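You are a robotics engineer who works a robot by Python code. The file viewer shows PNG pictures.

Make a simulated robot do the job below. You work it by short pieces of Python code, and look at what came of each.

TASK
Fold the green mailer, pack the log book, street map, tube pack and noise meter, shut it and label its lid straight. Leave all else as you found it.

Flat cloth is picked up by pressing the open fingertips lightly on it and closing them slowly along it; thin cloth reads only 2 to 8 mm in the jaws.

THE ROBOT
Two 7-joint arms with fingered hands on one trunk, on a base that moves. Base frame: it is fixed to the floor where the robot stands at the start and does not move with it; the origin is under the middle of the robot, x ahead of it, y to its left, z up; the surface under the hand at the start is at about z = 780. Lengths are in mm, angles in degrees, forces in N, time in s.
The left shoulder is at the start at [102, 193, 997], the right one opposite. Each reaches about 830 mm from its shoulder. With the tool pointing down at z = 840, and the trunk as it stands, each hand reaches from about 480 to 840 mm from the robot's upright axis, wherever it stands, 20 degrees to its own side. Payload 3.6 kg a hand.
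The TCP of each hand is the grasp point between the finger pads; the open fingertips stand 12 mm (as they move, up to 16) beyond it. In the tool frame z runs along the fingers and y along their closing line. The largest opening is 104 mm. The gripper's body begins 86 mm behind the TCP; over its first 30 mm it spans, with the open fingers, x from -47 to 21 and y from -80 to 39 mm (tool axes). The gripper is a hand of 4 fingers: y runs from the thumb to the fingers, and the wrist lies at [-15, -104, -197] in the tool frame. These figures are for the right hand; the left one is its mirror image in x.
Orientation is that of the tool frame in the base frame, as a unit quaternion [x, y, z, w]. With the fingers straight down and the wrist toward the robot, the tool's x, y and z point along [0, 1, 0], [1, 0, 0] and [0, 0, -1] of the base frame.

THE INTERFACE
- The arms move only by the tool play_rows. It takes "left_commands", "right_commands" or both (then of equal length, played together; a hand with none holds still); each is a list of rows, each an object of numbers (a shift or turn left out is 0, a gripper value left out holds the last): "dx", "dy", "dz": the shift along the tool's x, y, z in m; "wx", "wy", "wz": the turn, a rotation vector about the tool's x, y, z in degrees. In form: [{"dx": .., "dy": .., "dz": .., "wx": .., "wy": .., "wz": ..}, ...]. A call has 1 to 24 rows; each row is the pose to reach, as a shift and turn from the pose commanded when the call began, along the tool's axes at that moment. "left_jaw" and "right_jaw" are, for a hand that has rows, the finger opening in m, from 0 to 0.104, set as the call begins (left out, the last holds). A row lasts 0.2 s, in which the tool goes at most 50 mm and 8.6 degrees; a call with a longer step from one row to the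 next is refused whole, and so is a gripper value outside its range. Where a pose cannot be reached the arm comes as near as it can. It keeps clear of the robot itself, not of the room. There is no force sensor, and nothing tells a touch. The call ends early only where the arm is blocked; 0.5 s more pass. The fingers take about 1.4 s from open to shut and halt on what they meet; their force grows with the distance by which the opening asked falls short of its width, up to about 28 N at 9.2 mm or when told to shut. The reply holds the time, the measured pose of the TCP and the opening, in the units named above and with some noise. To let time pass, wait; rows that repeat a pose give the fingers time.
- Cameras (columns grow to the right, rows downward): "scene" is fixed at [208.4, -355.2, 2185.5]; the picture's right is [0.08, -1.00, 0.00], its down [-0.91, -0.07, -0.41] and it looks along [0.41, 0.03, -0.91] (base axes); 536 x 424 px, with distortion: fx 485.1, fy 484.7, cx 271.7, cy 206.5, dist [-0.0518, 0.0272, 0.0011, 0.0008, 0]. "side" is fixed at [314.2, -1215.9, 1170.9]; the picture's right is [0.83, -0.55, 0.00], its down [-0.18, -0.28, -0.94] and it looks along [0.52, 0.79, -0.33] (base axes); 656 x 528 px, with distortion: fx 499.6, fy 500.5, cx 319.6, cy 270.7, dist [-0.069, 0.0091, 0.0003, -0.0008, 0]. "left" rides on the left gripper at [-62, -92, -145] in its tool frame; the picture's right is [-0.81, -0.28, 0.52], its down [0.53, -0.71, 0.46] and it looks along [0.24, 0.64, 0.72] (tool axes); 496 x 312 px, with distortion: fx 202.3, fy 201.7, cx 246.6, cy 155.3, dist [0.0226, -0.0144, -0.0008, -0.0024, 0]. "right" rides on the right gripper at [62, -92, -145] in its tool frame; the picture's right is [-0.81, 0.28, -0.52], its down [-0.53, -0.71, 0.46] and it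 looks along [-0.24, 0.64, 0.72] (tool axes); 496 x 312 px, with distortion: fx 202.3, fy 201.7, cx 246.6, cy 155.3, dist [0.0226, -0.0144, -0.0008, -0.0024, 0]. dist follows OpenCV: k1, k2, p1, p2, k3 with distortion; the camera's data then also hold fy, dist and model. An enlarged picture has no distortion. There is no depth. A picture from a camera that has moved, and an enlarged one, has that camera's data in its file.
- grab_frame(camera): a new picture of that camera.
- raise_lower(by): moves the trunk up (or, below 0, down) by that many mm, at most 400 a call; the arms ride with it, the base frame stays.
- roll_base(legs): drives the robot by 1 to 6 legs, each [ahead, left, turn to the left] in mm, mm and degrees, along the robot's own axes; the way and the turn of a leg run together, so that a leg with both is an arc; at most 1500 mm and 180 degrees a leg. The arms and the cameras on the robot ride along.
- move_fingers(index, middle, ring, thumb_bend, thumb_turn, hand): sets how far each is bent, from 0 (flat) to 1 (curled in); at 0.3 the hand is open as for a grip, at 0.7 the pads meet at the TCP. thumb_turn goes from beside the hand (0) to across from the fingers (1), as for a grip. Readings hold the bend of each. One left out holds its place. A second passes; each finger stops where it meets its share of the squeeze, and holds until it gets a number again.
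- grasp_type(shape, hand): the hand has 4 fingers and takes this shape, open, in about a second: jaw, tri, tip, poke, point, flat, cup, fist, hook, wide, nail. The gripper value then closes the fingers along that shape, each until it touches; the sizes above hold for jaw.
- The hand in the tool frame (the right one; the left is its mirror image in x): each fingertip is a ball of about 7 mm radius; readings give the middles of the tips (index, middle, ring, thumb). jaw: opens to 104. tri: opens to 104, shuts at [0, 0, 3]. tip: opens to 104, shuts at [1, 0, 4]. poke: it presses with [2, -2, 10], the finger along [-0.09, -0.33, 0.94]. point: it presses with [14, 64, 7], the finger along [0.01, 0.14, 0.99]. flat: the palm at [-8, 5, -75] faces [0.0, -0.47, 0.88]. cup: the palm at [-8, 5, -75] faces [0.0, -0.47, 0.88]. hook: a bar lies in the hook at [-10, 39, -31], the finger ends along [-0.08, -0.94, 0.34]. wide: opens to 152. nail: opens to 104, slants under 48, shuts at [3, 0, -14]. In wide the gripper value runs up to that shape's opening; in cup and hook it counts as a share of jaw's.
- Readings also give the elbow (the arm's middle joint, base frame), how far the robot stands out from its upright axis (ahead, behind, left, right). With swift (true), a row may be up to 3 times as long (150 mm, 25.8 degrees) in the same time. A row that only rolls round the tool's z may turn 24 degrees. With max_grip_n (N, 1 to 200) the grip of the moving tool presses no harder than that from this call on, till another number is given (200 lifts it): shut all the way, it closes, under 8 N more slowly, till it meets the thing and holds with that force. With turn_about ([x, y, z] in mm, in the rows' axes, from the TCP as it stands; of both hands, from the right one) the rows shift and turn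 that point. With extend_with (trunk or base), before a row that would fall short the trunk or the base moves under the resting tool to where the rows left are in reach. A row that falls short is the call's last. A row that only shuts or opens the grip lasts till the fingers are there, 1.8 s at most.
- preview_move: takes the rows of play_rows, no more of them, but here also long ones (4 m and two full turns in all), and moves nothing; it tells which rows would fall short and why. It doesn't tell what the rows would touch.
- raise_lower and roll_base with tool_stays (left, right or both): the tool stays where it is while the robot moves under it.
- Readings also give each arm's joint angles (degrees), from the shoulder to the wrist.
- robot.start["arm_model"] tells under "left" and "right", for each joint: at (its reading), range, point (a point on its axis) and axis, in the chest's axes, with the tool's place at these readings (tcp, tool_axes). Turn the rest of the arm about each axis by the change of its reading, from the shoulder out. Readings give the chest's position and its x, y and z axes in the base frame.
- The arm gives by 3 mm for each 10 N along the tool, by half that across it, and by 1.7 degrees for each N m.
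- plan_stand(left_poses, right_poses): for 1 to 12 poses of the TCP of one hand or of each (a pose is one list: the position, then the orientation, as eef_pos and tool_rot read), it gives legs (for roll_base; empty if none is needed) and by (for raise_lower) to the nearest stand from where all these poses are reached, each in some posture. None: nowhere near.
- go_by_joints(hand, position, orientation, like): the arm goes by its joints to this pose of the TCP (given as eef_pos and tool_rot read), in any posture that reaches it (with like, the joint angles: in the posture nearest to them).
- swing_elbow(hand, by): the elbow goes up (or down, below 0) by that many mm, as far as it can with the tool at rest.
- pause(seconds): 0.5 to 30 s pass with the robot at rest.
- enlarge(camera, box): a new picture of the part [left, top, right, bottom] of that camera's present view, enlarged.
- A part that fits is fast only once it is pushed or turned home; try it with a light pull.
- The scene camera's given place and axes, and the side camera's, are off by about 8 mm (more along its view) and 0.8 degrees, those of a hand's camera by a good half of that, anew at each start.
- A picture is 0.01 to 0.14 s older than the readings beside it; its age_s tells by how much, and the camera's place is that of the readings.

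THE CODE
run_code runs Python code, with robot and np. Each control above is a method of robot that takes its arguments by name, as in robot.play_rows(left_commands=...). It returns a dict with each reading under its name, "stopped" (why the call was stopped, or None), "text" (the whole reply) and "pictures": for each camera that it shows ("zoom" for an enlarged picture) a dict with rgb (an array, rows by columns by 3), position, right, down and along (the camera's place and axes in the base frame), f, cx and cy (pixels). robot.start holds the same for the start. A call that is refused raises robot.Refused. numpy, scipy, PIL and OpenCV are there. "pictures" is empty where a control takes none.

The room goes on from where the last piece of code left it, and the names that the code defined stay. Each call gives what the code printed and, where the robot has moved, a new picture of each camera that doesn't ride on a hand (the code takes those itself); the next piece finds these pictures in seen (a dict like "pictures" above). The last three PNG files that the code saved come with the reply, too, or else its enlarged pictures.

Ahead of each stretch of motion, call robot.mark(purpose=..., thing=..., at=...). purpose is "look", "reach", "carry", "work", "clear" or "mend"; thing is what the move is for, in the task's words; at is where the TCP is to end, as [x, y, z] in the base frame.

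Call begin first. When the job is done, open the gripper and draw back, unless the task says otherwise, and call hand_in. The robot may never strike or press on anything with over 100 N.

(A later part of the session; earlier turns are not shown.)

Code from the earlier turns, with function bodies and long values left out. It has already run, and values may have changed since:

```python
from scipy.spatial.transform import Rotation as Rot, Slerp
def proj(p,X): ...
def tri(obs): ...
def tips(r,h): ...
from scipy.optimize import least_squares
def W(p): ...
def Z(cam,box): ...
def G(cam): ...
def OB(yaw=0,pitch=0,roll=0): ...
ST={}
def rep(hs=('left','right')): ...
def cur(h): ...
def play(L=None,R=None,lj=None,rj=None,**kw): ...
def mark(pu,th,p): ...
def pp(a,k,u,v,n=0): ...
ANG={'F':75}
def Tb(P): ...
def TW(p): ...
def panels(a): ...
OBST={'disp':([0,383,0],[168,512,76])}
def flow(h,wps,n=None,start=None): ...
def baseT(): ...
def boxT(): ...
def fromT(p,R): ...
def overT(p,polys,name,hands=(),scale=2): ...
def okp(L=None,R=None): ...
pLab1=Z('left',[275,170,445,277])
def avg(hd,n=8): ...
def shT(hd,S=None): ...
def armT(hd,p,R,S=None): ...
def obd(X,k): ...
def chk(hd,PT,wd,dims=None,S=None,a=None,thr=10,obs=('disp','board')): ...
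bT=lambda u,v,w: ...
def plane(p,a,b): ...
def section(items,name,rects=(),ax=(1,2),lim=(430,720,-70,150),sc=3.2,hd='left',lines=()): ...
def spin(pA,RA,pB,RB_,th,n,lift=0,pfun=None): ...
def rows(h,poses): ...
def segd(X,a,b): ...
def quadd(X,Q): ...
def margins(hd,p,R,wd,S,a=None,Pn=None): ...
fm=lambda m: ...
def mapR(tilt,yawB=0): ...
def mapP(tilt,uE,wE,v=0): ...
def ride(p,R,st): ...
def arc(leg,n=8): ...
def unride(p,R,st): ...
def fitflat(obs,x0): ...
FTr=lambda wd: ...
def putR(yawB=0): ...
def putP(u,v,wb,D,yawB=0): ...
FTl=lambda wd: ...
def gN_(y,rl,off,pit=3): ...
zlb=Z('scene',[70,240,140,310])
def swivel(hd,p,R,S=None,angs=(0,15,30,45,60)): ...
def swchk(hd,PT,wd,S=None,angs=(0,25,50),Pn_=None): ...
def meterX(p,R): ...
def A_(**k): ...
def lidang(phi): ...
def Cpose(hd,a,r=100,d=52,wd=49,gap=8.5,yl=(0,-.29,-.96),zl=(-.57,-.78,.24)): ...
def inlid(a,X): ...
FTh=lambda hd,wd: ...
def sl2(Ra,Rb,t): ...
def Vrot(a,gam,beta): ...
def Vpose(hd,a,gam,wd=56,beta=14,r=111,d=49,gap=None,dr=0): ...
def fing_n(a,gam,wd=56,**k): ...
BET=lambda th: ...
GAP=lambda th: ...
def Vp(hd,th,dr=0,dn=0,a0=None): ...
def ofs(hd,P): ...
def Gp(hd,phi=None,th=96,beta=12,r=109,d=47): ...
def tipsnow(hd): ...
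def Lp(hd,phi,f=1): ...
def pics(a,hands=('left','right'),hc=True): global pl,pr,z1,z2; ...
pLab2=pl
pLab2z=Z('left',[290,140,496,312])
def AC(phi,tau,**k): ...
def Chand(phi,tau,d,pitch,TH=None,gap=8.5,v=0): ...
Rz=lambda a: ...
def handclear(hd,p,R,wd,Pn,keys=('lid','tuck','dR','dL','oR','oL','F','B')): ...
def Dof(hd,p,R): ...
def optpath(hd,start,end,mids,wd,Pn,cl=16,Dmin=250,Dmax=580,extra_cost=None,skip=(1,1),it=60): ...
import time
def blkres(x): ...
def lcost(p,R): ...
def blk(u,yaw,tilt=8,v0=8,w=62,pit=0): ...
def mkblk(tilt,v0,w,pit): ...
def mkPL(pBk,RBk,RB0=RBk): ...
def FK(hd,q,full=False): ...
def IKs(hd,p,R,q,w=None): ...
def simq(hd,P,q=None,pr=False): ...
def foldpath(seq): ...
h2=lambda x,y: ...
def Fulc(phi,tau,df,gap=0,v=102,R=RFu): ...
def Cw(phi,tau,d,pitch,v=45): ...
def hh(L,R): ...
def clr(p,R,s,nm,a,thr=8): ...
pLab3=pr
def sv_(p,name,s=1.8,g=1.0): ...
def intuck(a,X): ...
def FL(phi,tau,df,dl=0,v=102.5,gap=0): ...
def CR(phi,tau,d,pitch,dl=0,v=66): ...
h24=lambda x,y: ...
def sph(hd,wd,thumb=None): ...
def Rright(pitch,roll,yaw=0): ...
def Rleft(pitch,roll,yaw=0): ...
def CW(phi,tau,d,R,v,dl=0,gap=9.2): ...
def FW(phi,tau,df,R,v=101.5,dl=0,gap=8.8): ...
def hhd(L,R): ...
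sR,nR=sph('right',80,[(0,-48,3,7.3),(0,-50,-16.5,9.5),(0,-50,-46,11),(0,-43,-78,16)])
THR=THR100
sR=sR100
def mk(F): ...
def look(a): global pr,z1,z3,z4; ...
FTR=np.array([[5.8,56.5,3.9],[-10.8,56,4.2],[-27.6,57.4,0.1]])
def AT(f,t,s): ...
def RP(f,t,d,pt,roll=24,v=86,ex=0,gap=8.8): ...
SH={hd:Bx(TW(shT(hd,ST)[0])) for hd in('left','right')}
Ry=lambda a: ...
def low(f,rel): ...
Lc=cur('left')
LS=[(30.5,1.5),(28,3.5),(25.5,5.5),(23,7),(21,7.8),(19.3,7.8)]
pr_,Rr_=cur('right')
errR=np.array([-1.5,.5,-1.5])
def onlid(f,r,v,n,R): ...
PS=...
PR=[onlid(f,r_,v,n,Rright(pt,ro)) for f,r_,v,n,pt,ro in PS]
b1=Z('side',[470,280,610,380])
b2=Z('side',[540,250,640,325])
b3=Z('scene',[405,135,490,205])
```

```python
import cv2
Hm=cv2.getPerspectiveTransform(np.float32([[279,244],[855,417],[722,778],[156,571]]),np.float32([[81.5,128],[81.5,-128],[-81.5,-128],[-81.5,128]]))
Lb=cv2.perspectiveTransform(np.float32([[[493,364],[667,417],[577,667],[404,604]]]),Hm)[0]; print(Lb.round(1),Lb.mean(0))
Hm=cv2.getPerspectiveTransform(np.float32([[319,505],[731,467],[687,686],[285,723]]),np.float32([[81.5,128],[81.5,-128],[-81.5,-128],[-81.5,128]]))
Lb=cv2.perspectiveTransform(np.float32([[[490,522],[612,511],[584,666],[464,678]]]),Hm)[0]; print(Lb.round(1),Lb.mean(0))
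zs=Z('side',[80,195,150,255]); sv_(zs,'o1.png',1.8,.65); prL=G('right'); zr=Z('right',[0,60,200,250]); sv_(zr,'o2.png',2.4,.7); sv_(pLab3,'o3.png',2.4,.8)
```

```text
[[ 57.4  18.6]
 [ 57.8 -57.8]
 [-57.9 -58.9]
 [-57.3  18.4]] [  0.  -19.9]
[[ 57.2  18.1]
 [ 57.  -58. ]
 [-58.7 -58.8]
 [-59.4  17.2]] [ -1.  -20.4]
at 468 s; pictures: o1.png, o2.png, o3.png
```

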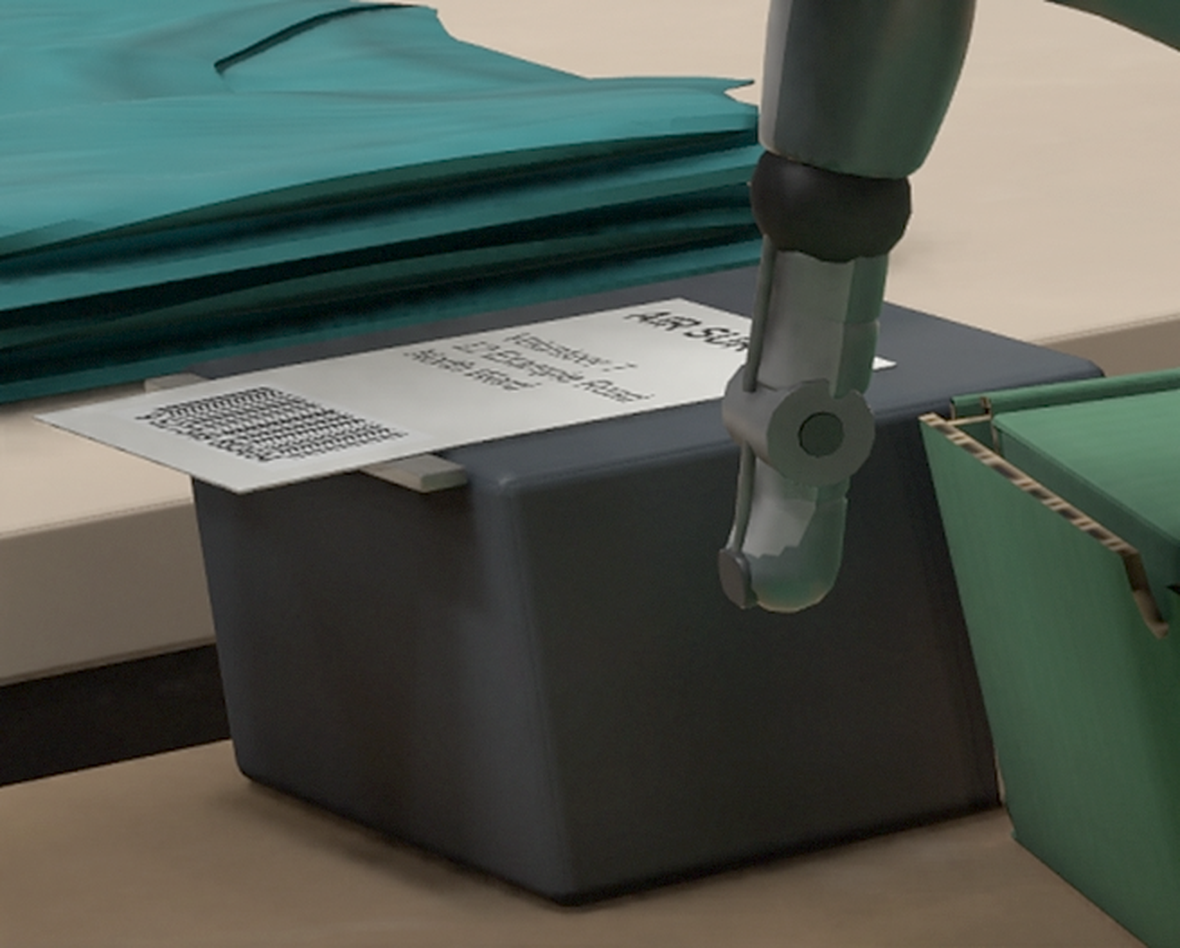

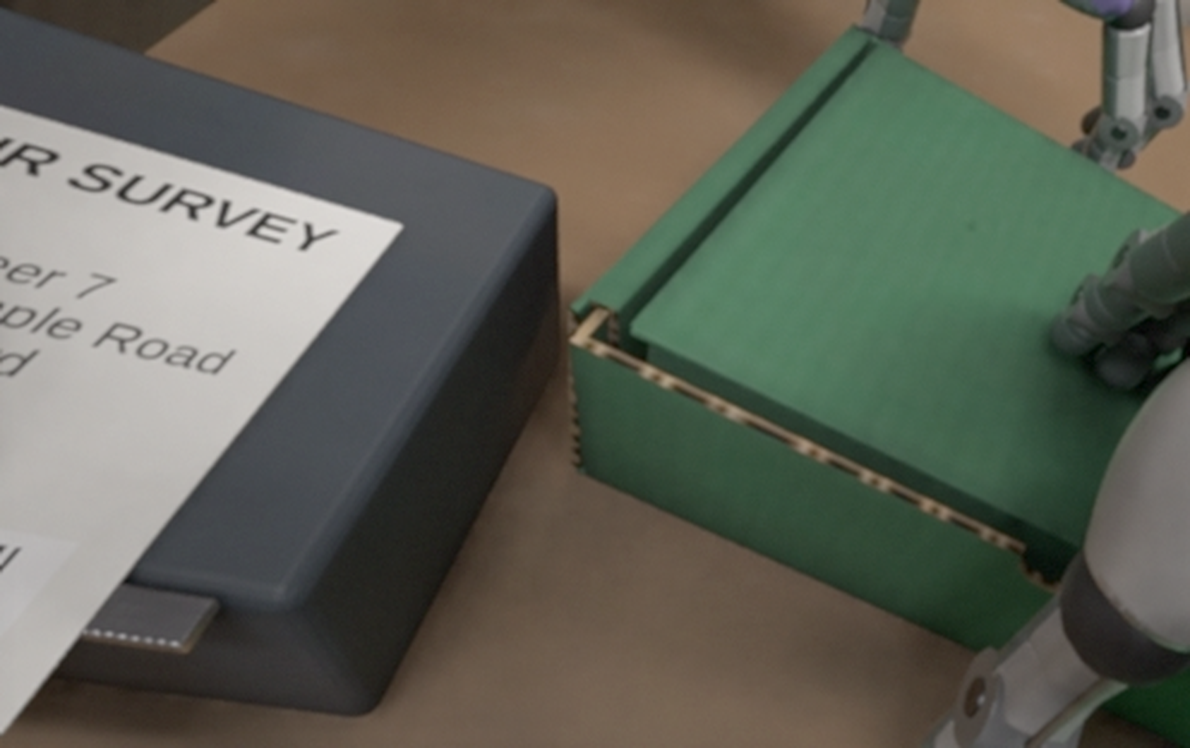

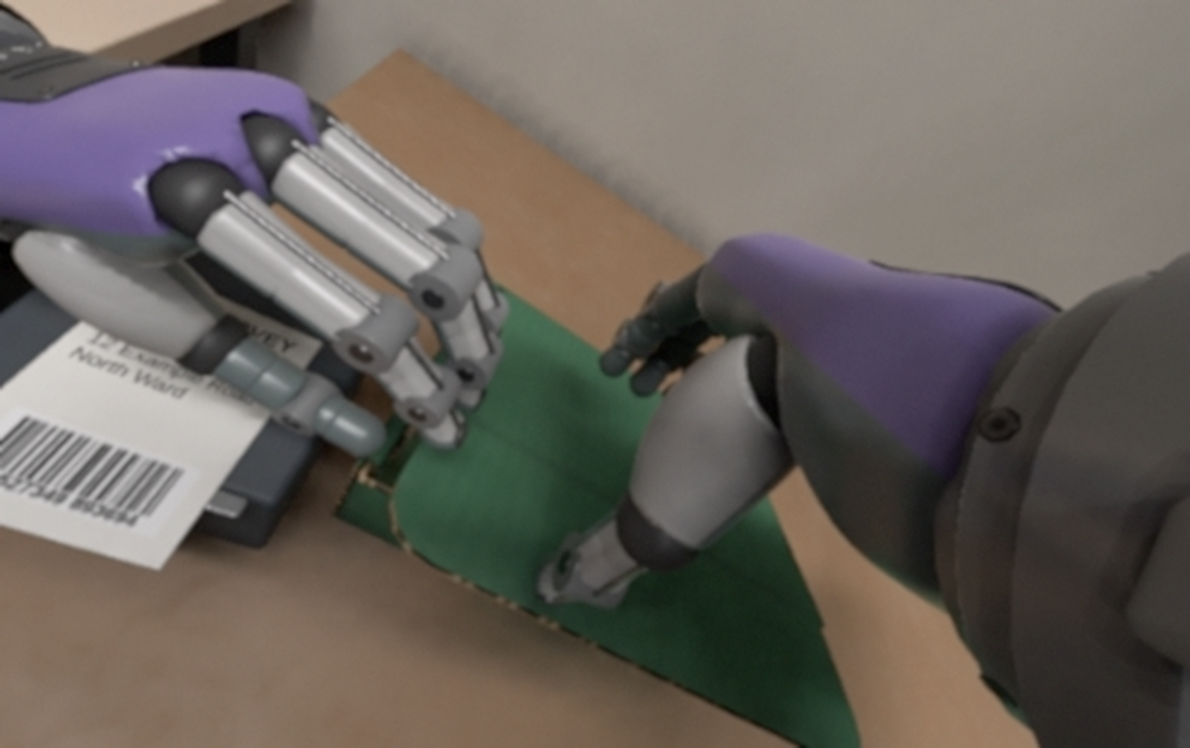

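```python
h18=lambda x,y:np.array([x,y])/1.8-.5
CN={'BL':(1,1),'BR':(1,-1),'FR':(-1,-1),'FL':(-1,1)}
def labpts(x,dims=(115.5,76.5)):
    R=Rot.from_euler('zyx',x[3:6],degrees=True) if len(x)>4 else Rz(x[3])
    return {k:np.array(x[:3])+R.apply([a*dims[0]/2,b*dims[1]/2,0]) for k,(a,b) in CN.items()}
def fitlab(ob,x0,toW=TW):
    def res(x):
        P=labpts(x); r=[]
        for p,uv,k in ob:
            X=toW(P[k]); r+=list((proj(p,X)[0]-uv)*np.linalg.norm(X-p['position'])/p['f'])
        return np.array(r)
    s=least_squares(res,x0); print(s.x.round(2),'res',s.fun.round(1)); return s.x
obL=[(zs,h18(35,416),'FL'),(zs,h18(237,492),'FR'),(zs,h18(681,298),'BL'),(zs,h18(895,364),'BR'),(zr,h24(403,226),'BR'),(pLab3,h24(161,569),'FR'),(pLab2,h2(802,365),'FR'),(pLab2,h2(655,570),'BR'),
(zlb,h2(324,285),'BL'),(zlb,h2(643,232),'BR'),(zlb,h2(662,691),'FR'),(zlb,h2(332,749),'FL'),(pLab1,h2(151,245),'BR'),(pLab1,h2(664,116),'FR'),(pLab1,h2(852,541),'FL'),(pLab1,h2(198,591),'BL')]
xL=fitlab(obL,[62,440,75,0]); xL6=fitlab(obL,[62,440,75,0,0,0]); xf=fitlab(obL[:4]+obL[8:12],[62,440,75,0]); xh=fitlab(obL[4:8]+obL[12:],[62,440,75,0])
print({k:v.round(1) for k,v in labpts(xL).items()})
for nme,a_,b_ in(('bar front right',(zs,h18(420,478)),(zr,h24(187,647))),('bar back right',(zs,h18(466,468)),(zr,h24(218,601))),('disp FR bottom',(zs,h18(565,905)),(zr,h24(368,714)))):
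    try: print(nme,Tb(tri([a_[0],b_[0]],[a_[1],b_[1]])[0] if False else tri(a_,b_)[0] if isinstance(tri(a_,b_),tuple) else tri(a_,b_)))
    except Exception as e: print(nme,'err',e)
print(boxT(),baseT(),SH,shT('left',ST),shT('right',ST))
```

```text
[ 61.8 439.7  74.8  -0.2] res [-1.1 -0.2  0.  -0.2  0.8  0.3  1.8  0.5  1.3 -0.4 -0.8  3.4 -2.   1.2 -0.2  2.3  1.  -0.4  1.2 -0.6  1.1  0.9  0.7  0.8 -0.6  1.1  0.1  0.5  0.3  0.9 -0.7
  1. ]
[ 61.8 439.7  74.9  -0.1  -0.1   0.3] res [-1.2 -0.4  0.1  0.1  0.7 -0.1  1.8  0.5  1.3 -0.4 -0.7  3.5 -1.7  1.1 -0.1  2.3  0.8 -0.5  1.2 -0.6  1.2  1.   0.7  0.8 -0.6  1.1  0.1  0.6  0.3  0.8 -0.8
  0.9]
[ 62.1 440.7  74.7  -0. ] res [-1.3 -0.3  0.1 -0.3  0.4  0.2  1.5  0.4 -0.3 -0.3 -0.  -0.7  0.1  0.7 -0.2  0.8]
[ 62.  439.3  74.2  -0.2] res [ 2.2  0.2 -0.   3.6 -1.5  0.8  0.4  1.5 -0.4  1.  -0.1  0.5 -0.2  0.6 -0.6  0.6]
{'BL': array([119.7, 477.8,  74.8]), 'BR': array([119.5, 401.3,  74.8]), 'FR': array([  4. , 401.6,  74.8]), 'FL': array([  4.2, 478.1,  74.8])}
bar front right err tri() takes 1 positional argument but 2 were given
bar back right err tri() takes 1 positional argument but 2 were given
disp FR bottom err tri() takes 1 positional argument but 2 were given
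(array([158. , 223.1]), np.float64(-13.712626119400566)) (array([-370.8,  278.8]), np.float64(-7.7)) {'left': array([-472.5,  132.4,  392. ]), 'right': array([-434.6, -251. ,  392. ])} (array([-273.7,  460.9,  393.2]), np.float64(-7.661321564615034)) (array([-325.4,   79.2,  393.2]), np.float64(-7.661321564615034))
at 468 s; pictures: none, as the robot has not moved
```

```python
for nme,a_,b_ in(('bar front right',(zs,h18(420,478)),(zr,h24(187,647))),('bar back right',(zs,h18(466,468)),(zr,h24(218,601))),('disp FR bottom',(zs,h18(565,905)),(zr,h24(368,714))),('disp BR top',(zs,h18(1098,366)),(zr,h24(553,190)))):
    X,e=tri([a_,b_]); print(nme,Tb(X),e)
sv_(pLab2z,'o1.png',2.4,.8); sv_(pLab1,'o2.png',2,.8); sv_(zlb,'o3.png',2,.8)
print(ST['trunk travel left (down, up)'],ST['stands out'])
```

```text
bar front right [ 28.8 389.6  74.4] [0.4, 0.4]
bar back right [ 36.2 389.5  74.6] [0.1, 0.1]
disp FR bottom [ 38.4 381.7   1.2] [0.0, 0.0]
disp BR top [144.  381.4  73.7] [0.2, 0.2]
[-405.0, 131.0] [668.0, 260.0, 352.0, 341.0]
at 468 s; pictures: o1.png, o2.png, o3.png
```

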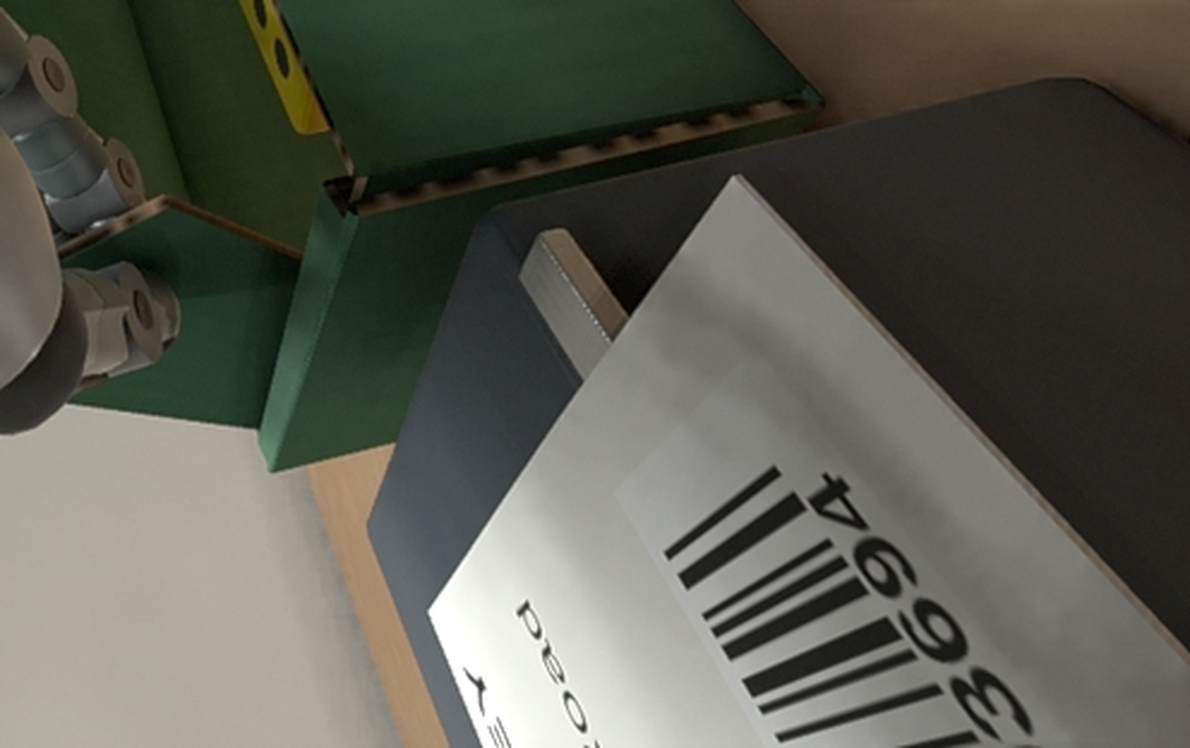

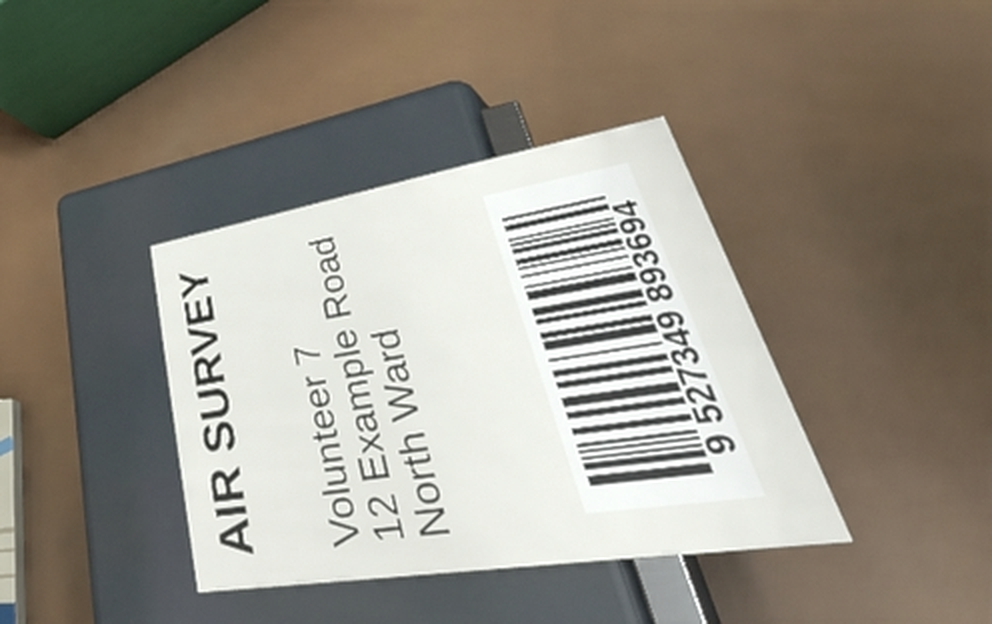

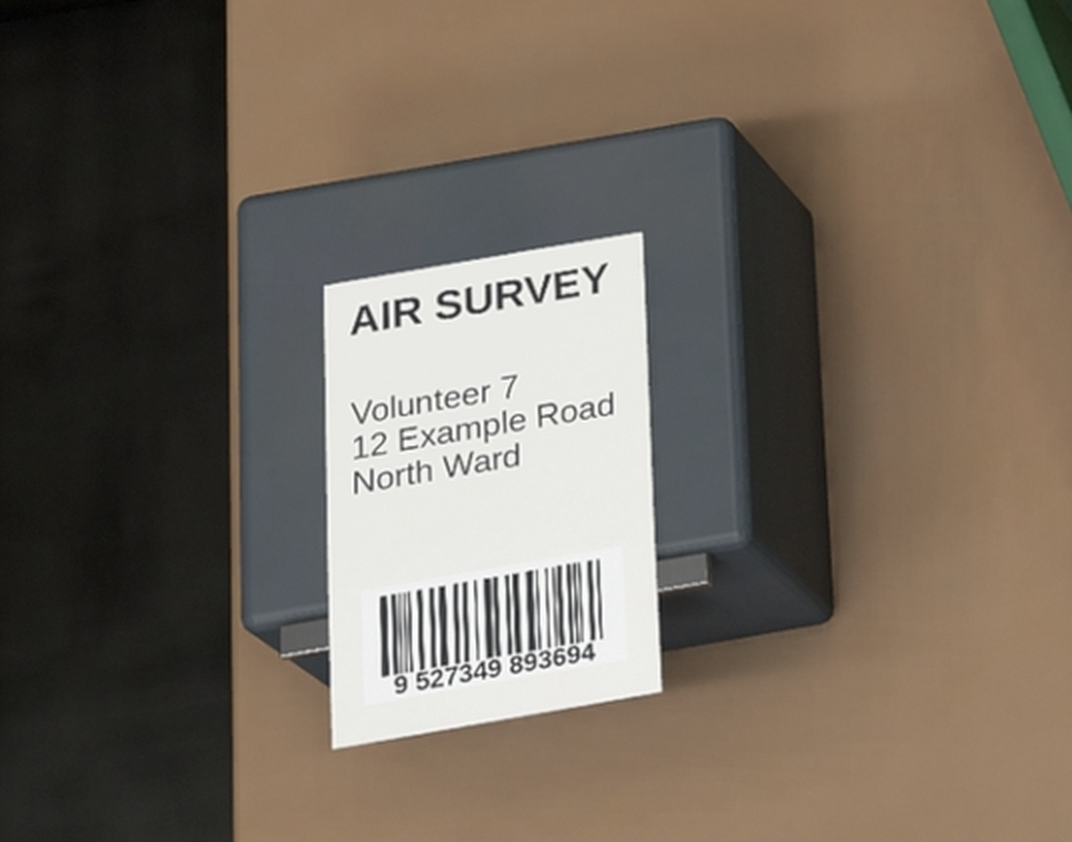

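```python
LAB=np.array([61.9,439.8,74.7]); OBST['disp']=([28,380,0],[147,500,75.5]); OBST['lab']=([4,401,74],[120,478.5,75.5])
PnA=panels(ANG); WL=40; sL,nL=sph('left',WL); WD=35; sR100=sR; sR35,nR=sph('right',WD,[(0,-25,3,7.3),(0,-35,-15,9.5),(0,-41,-45,11),(0,-40,-78,16)])
RG=OB(0,72); pG=np.array([14.5,433,76.2]); preG=(pG+[-36,0,2],RG)
def tabd(XT): # distance to the table slab
    return obd(XT,'tab1')
def lcost2(p,R):
    X=Tb(W(p+R.apply(sL[:,:3]))); return .05*max(0,24-(obd(X,'disp')-sL[:,3]).min())**2+.05*max(0,22-(obd(X,'lab')-sL[:,3]).min())**2+.05*max(0,25-(tabd(X)-sL[:,3]).min())**2
st=cur('left'); s1=(st[0]+[12,3,14],st[1]); eB=fromT(*preG); e0=fromT(pG+[-46,0,22],OB(-3,66))
mids=[(np.array([70,120,135.]),sl2(st[1],eB[1],.15)),(np.array([-80,165,160.]),sl2(st[1],eB[1],.5)),(np.array([-190,165,135.]),sl2(st[1],eB[1],.8))]
mL=optpath('left',s1,e0,mids,WL,PnA,cl=22,Dmin=275,extra_cost=lcost2,it=18,skip=(1,0))
PL=[s1]+flow('left',mL+[e0,eB],start=s1)
pr_,Rr_=cur('right'); hov=(np.array([30,-185,150.]),OB(65,8))
PR=[(pr_+[0,0,10],Rr_)]; PR+=flow('right',[(pr_+[15,-45,50],sl2(Rr_,hov[1],.25)),hov],start=PR[0])
Q=simq('left',PL)
for i,((p,R),q) in enumerate(zip(PL,Q)):
    X=Tb(W(p+R.apply(sL[:,:3]))); pts=FK('left',q,True)[2]; el,wr=pts[3],pts[5]; ball=wr-(wr-el)/np.linalg.norm(wr-el)*105; Y=Tb(W(np.array([ball,el])))
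    print(Tb(W(p)).round(),round(Dof('left',p,R)),'box',round(handclear('left',p,R,WL,PnA)),[round((obd(X,k)-sL[:,3]).min()) for k in('disp','lab','tab1')],[round((obd(Y,k)-[72,62]).min()) for k in('disp','tab1','teal','tab2')],hh((p,R),PR[min(i,len(PR)-1)]),q.round())
print(len(PR),[round(Dof('right',*x)) for x in PR])
okp(PL+[fromT(pG,RG)],PR)
```

```text
cost 17.439805164738388
[278. 268.  73.] 570 box 11 [119, 135, 61] [121, 193, 212, 222] ix2/ix0:105 [ 90.  18. -49.  47.  87. -74. -81.]
[263. 289. 108.] 527 box 12 [128, 138, 94] [128, 193, 162, 185] ix2/ix0:95 [ 84.  28. -46.  68.  88. -70. -70.]
[247. 308. 129.] 487 box 31 [112, 136, 113] [130, 190, 129, 165] ix2/ix0:94 [ 78.  36. -43.  82.  88. -64. -63.]
[228. 323. 129.] 453 box 32 [89, 117, 111] [119, 190, 104, 150] ix1/ix0:102 [ 70.  42. -39.  93.  87. -56. -58.]
[209. 338. 129.] 420 box 33 [67, 93, 109] [113, 182, 89, 143] ix1/ix0:119 [ 62.  48. -35. 102.  86. -47. -54.]
[189. 352. 128.] 390 box 35 [47, 71, 107] [111, 174, 90, 142] ix1/ix0:143 [ 52.  53. -31. 109.  83. -36. -50.]
[169. 365. 128.] 363 box 38 [33, 50, 105] [117, 169, 106, 146] ix1/ix0:173 [ 42.  58. -27. 116.  79. -25. -45.]
[147. 377. 128.] 339 box 40 [27, 33, 103] [129, 161, 100, 134] ix1/ix0:207 [ 29.  60. -21. 122.  69. -15. -36.]
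[125. 387. 128.] 319 box 41 [25, 25, 101] [141, 145, 85, 116] ix0/ix0:243 [ 15.  56. -11. 126.  56. -10. -28.]
[102. 397. 128.] 302 box 47 [24, 24, 100] [159, 133, 83, 100] ix0/ix0:283 [  3.  48.  -2. 130.  50.  -7. -27.]
[ 78. 407. 130.] 288 box 62 [24, 24, 99] [185, 135, 98, 91] ix0/ix0:300 [ -6.  41.   2. 133.  47.  -2. -29.]
[ 53. 417. 131.] 279 box 78 [24, 24, 100] [213, 146, 124, 95] ix0/ix0:318 [-14.  35.   3. 135.  45.   5. -31.]
[ 30. 424. 132.] 275 box 96 [25, 24, 100] [240, 162, 152, 108] ix0/ix0:336 [-20.  31.   2. 136.  43.  13. -32.]
[  7. 430. 131.] 275 box 113 [34, 23, 98] [265, 179, 183, 127] ix0/ix0:352 [-25.  25.   0. 136.  41.  21. -33.]
[-18. 432. 118.] 286 box 127 [50, 27, 84] [289, 197, 215, 150] ix0/ix0:368 [-28.  20.  -4. 134.  39.  30. -34.]
[-31. 433.  99.] 308 box 133 [57, 37, 65] [300, 201, 239, 164] ix0/ix0:378 [-28.  15.  -8. 129.  37.  37. -35.]
[-21. 433.  78.] 353 box 122 [39, 23, 44] [282, 172, 231, 147] ix0/ix0:377 [-21.  14. -11. 119.  34.  48. -33.]
10 [345, 325, 313, 310, 315, 326, 345, 369, 398, 432]
['every row is in reach']
at 468 s; pictures: scene, side
```

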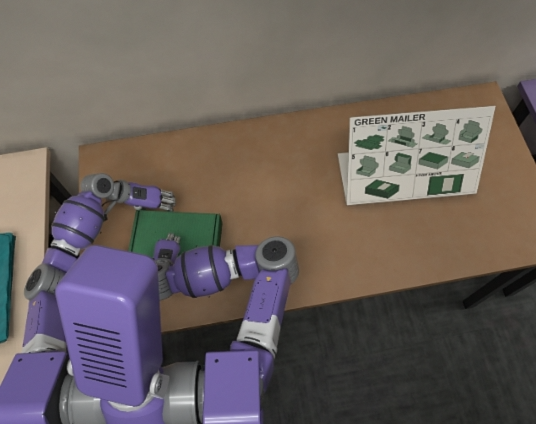

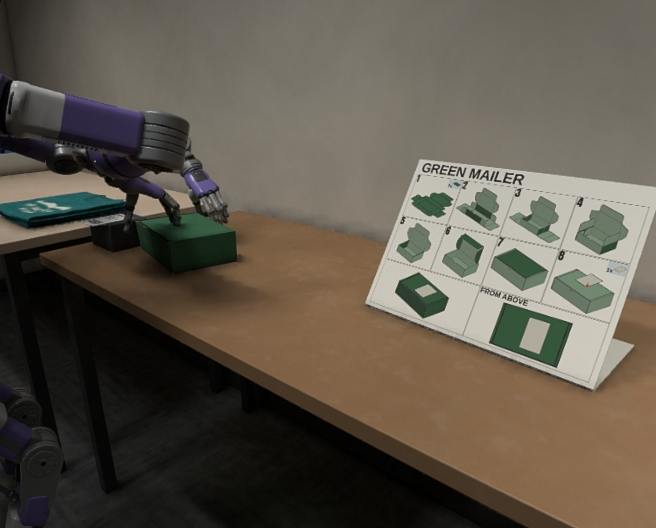

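```python
mark('reach','label',fromT(pG,RG)[0])
r=play(L=PL,R=PR,lj=WL); rep()
z1=Z('scene',[80,170,250,300]); z3=Z('side',[70,180,250,290]); pl=G('left')
lp=labpts(np.r_[LAB,-.1]); LP=[np.array([lp[k] for k in('BL','BR','FR','FL')])]
sv_(z1,'o1.png',2,.8); sv_(z3,'o2.png',2,.65); overT(pl,LP,'o3.png',('left',),2.4)
```

```text
left tcp [-226.1  161.1   80.1] err [-1.9 -0.2  1.9] rot err [ 0.2 -0.3  0.2] w 38.0 jaw q [-22.  14. -12. 119.  34.  48. -33.] el [-695.  176.  175.]
   tips [[-213.1, 158.1, 104.8], [-217.1, 174.9, 104.4], [-223.6, 189.9, 107.1], [-230.7, 160.6, 52.5]]
right tcp [  29.  -184.8  145.9] err [-1.   0.2 -4.1] rot err [ 0.1  0.  -0.2] w 98.4 wide q [ 118.   60. -102.  100.  111.  -37.  -32.] el [-229. -489.  387.]
   tips [[48.1, -130.8, 151.0], [63.5, -137.9, 149.3], [77.5, -144.1, 154.2], [5.5, -236.6, 136.1]]
t 472.1 base [180.6, -91.4, 7.3] chest [-473.2  -64.8  402.1]
at 472 s; pictures: scene, side, o1.png, o2.png, o3.png
```

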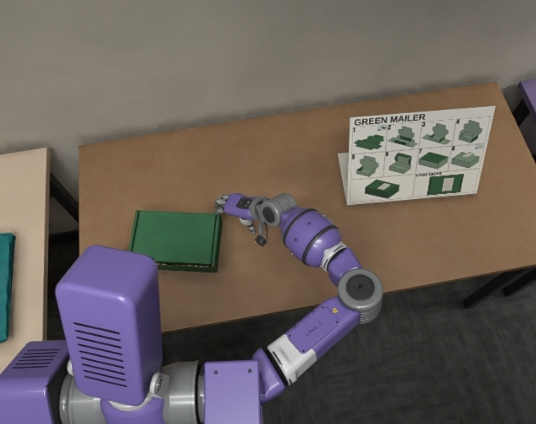

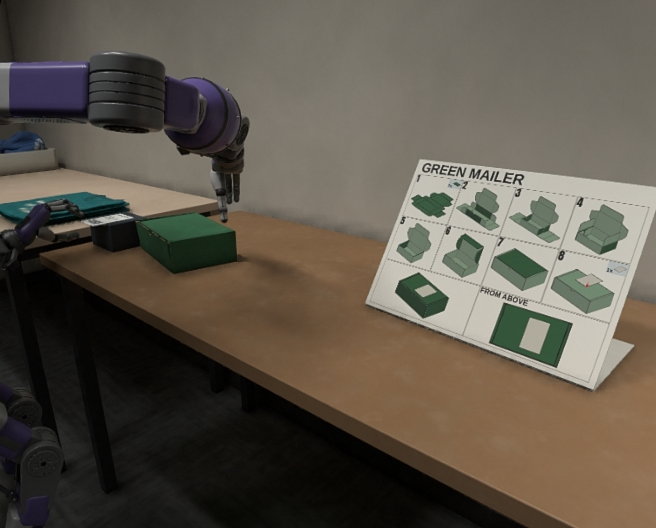

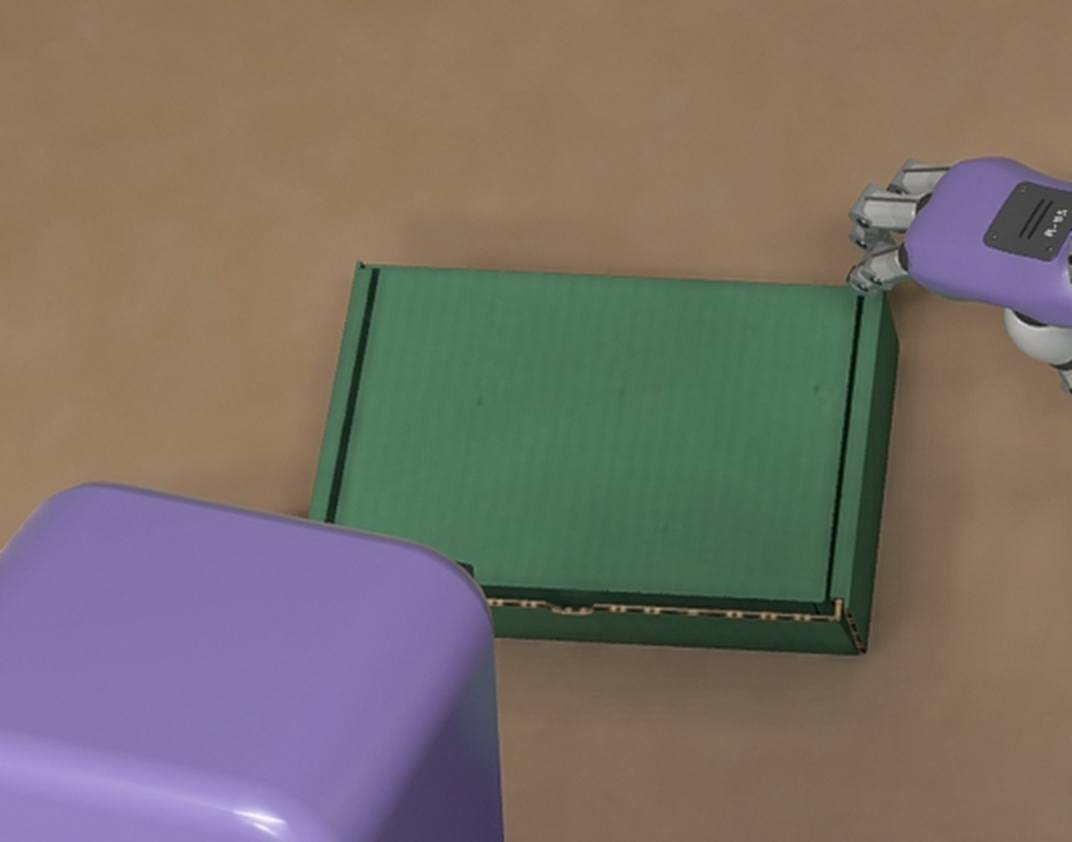

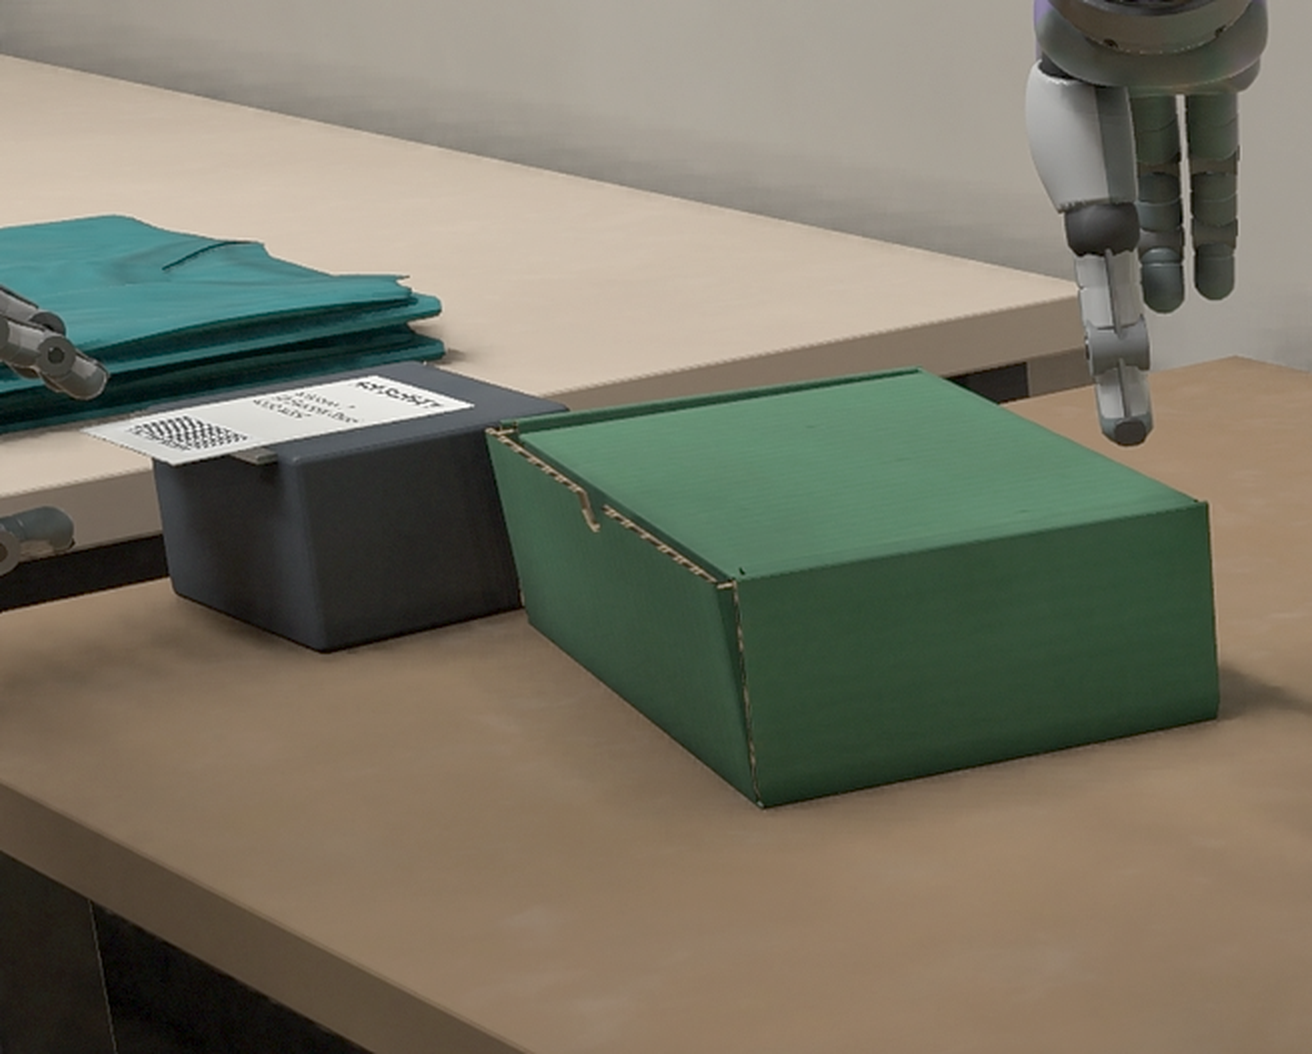

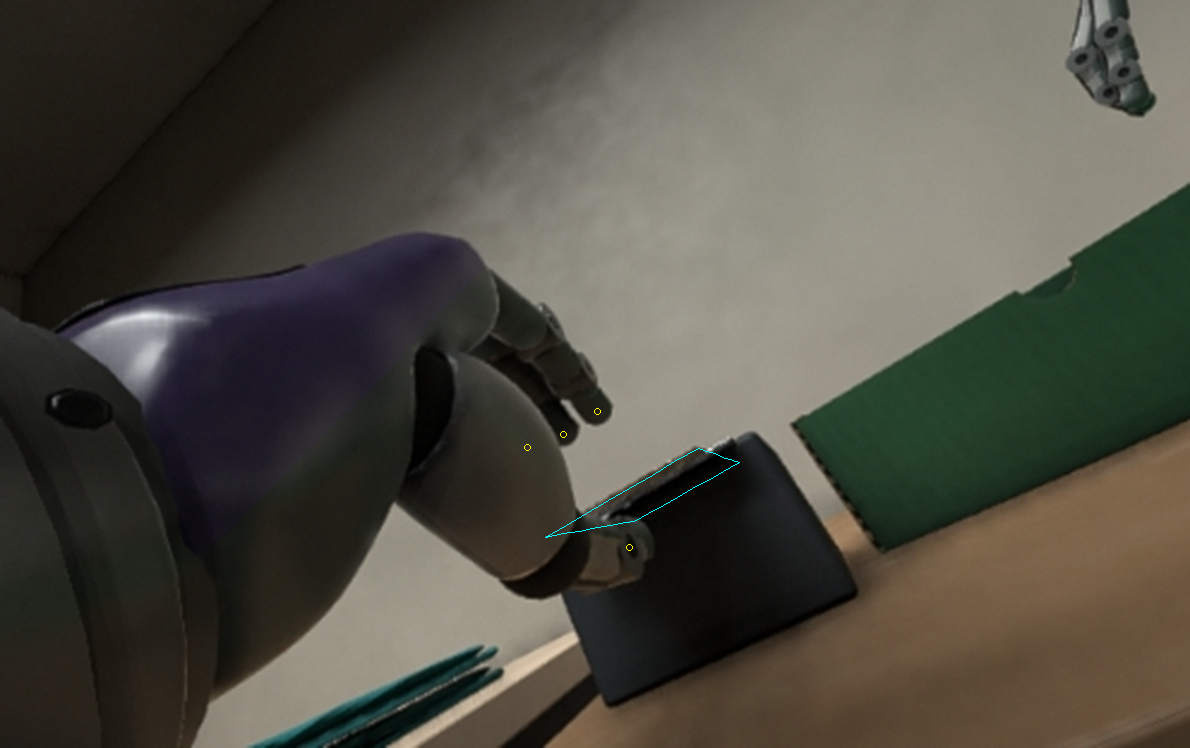

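```python
pGc=pG+[1.3,0,-1.3]
PL=[fromT(pGc+[-20,0,.5],RG),fromT(pGc+[-7,0,0],RG),fromT(pGc,RG)]
r=play(L=PL,lj=20); rep(('left',)); tT=Tb(tipsnow('left')); print(tT.round(1))
zs=Z('side',[60,185,150,260]); sv_(zs,'o1.png',1.8,.65)
if abs((tT[0,2]+tT[3,2])/2-74.4)<3:
    r=play(L=[PL[-1]],lj=0,max_grip_n=8); time.sleep(.5); rep(('left',)); print(Tb(tips(ST,'left')).round(1),ST['left_fingertips'],ST['left_bend'])
    zs=Z('side',[60,185,150,260]); sv_(zs,'o2.png',1.8,.65); z4=Z('left',[190,130,350,260]); sv_(z4,'o3.png',2.4,.55)
```

```text
left tcp [-188.8  169.1   76. ] err [-0.9 -1.1  1.1] rot err [ 0.2 -0.2 -0. ] w 20.8 jaw q [-15.  13. -10. 118.  36.  43. -34.] el [-669.  173.  149.]
   tips [[-179.1, 165.3, 90.4], [-184.3, 181.7, 90.2], [-188.6, 196.3, 93.0], [-191.5, 168.7, 59.0]]
t 473.2 base [180.5, -91.4, 7.3] chest [-473.2  -64.7  402. ]
[[ 24.5 427.3  89. ]
 [ 23.8 444.   89. ]
 [ 22.8 459.8  92. ]
 [ 13.6 433.3  58. ]]
left tcp [-189.   169.    76.4] err [-1.1 -1.2  1.5] rot err [ 0.3 -0.  -0.1] w 0.0 jaw q [-15.  13. -10. 118.  35.  43. -34.] el [-669.  173.  149.]
   tips [[-182.2, 164.8, 80.8], [-186.0, 180.9, 82.1], [-192.9, 195.6, 81.4], [-188.0, 169.7, 69.9]]
t 474.9 base [180.6, -91.4, 7.3] chest [-473.3  -64.8  402. ]
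[[ 20.1 426.4  80.8]
 [ 20.2 443.   82.1]
 [ 17.  458.8  81.4]
 [ 15.6 432.6  69.9]] [[-5.7, 5.9, 4.0], [10.9, 7.1, 3.7], [26.7, 5.4, 0.9], [0.4, -5.8, 3.1]] [0.7, 0.7, 0.7, 0.7, 1.0]
at 475 s; pictures: scene, side, o1.png, o2.png, o3.png
```

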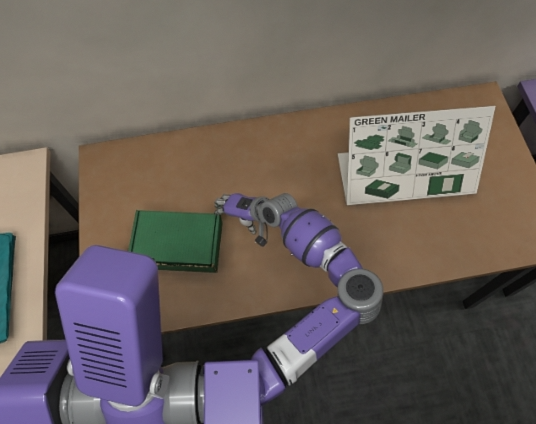

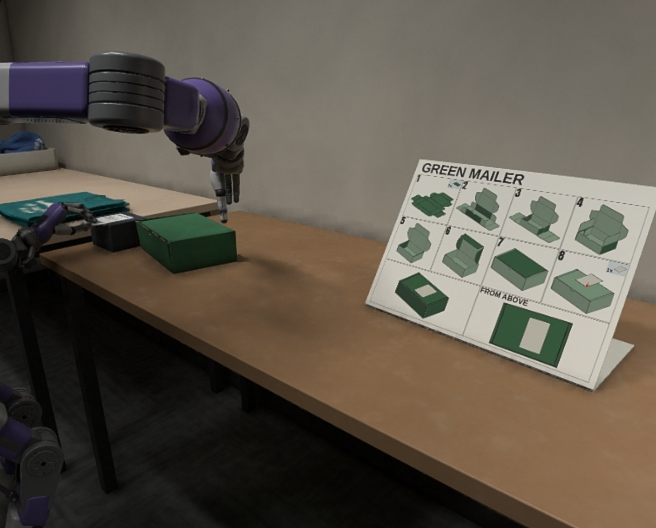

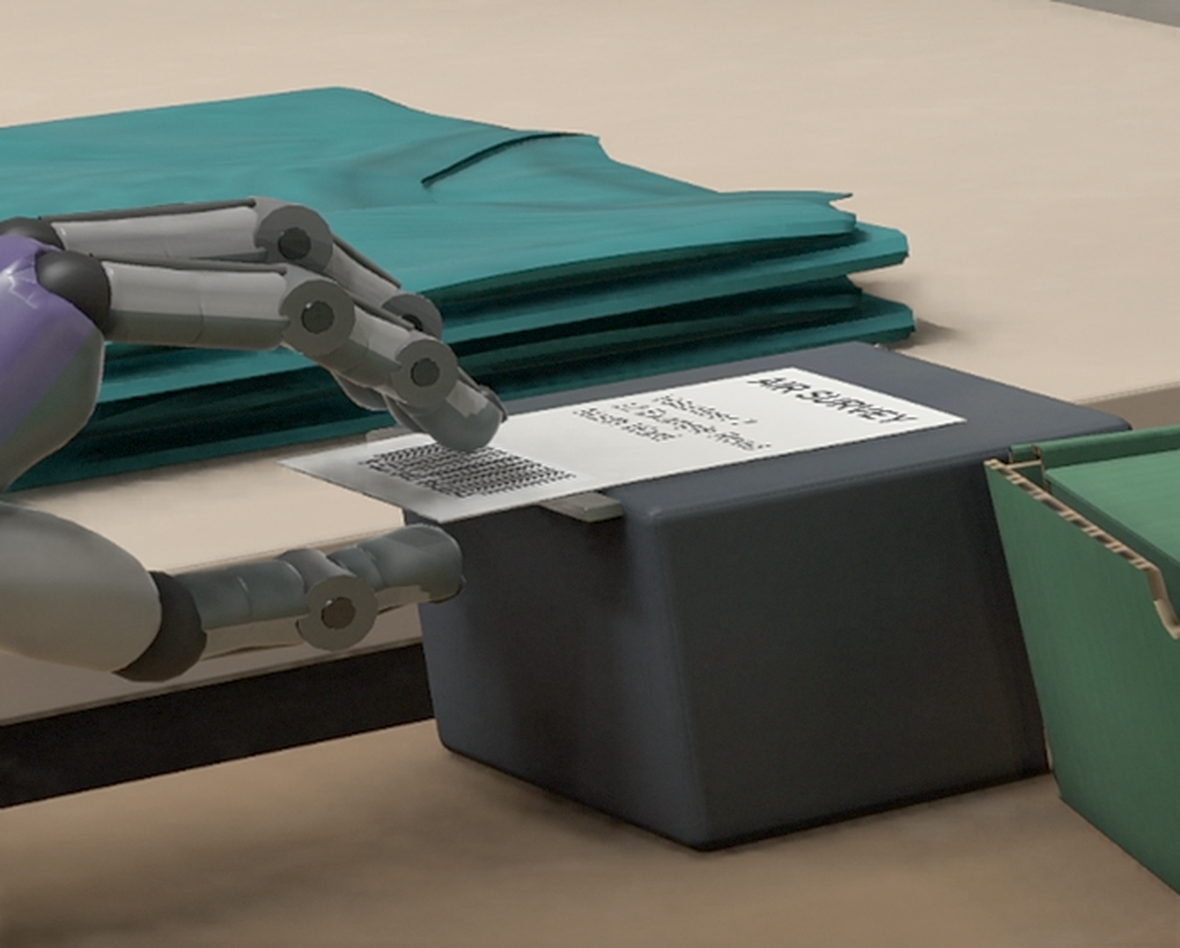

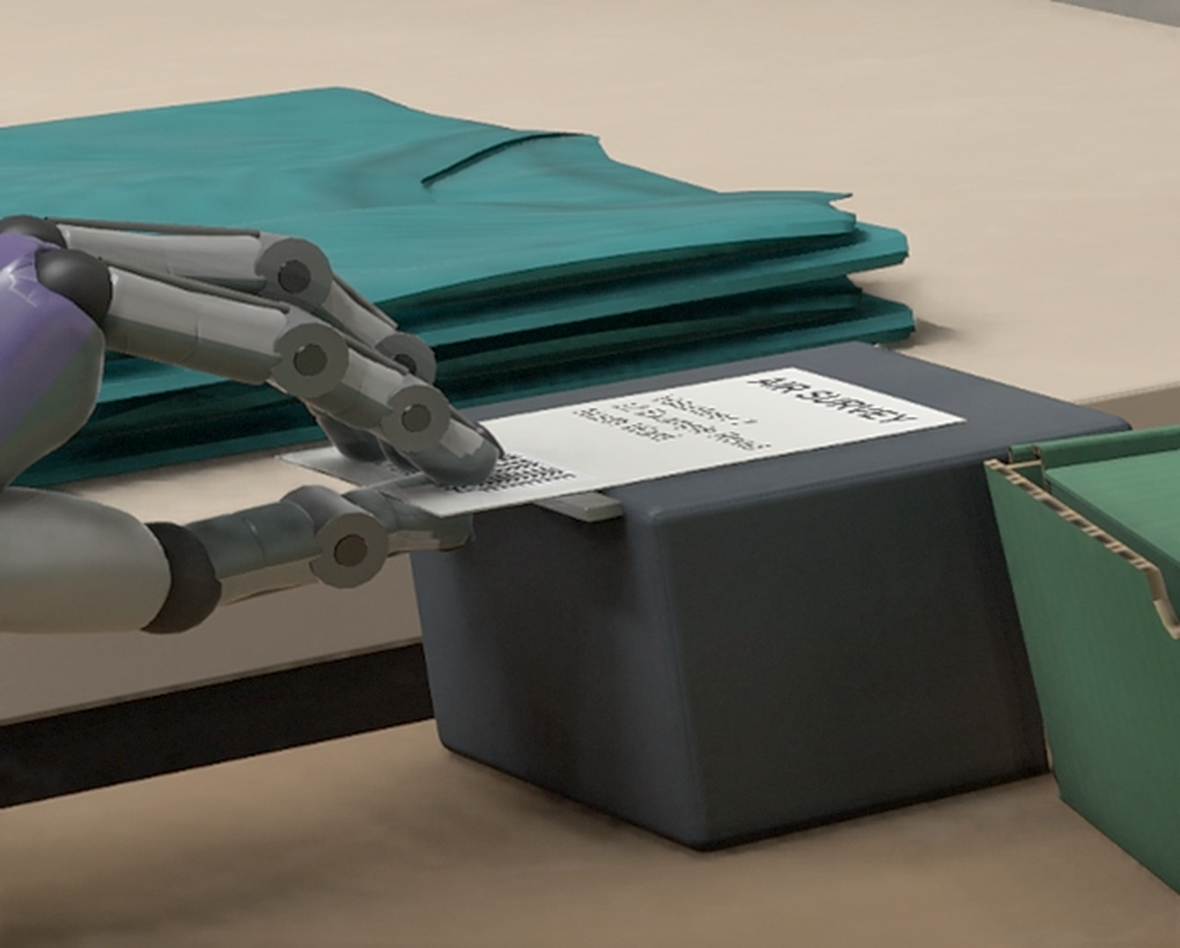

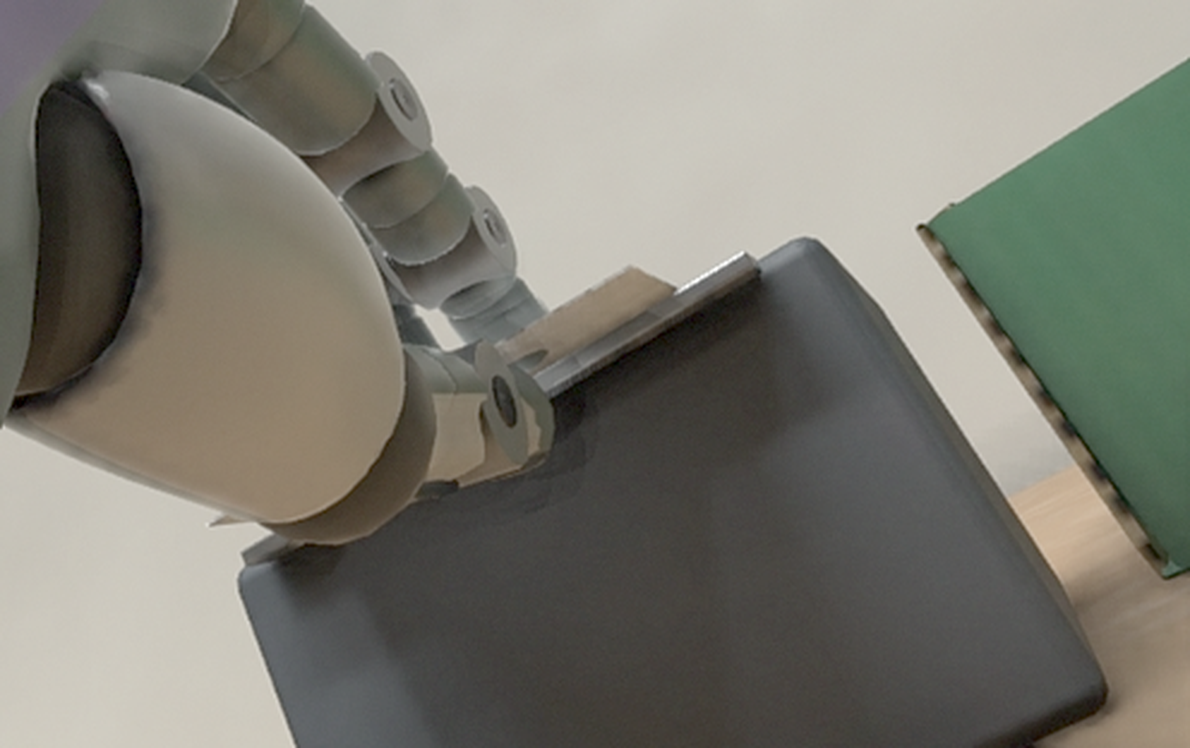

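```python
rep()
zl=Z('side',[60,185,150,260]); sv_(zl,'o1.png',2,0.7)
pl=G('left'); sv_(pl,'o2.png',2.4,0.8)
zs=Z('scene',[20,150,260,320]); sv_(zs,'o3.png',2,0.8)
```

```text
left tcp [-189.   169.    76.4] err [-1.1 -1.2  1.5] rot err [ 0.3 -0.  -0.1] w 0.0 jaw q [-15.  13. -10. 118.  35.  43. -34.] el [-669.  173.  149.]
   tips [[-182.2, 164.8, 80.8], [-186.0, 180.9, 82.1], [-192.9, 195.6, 81.4], [-188.0, 169.7, 69.9]]
right tcp [  28.8 -184.8  145.6] err [-1.2  0.2 -4.4] rot err [ 0.1  0.  -0.2] w 98.4 wide q [ 118.   60. -102.  100.  111.  -37.  -32.] el [-229. -489.  387.]
   tips [[47.9, -130.8, 150.7], [63.3, -137.9, 149.0], [77.3, -144.1, 153.9], [5.3, -236.6, 135.8]]
t 474.9 base [180.6, -91.4, 7.3] chest [-473.3  -64.8  402. ]
at 475 s; pictures: o1.png, o2.png, o3.png
```

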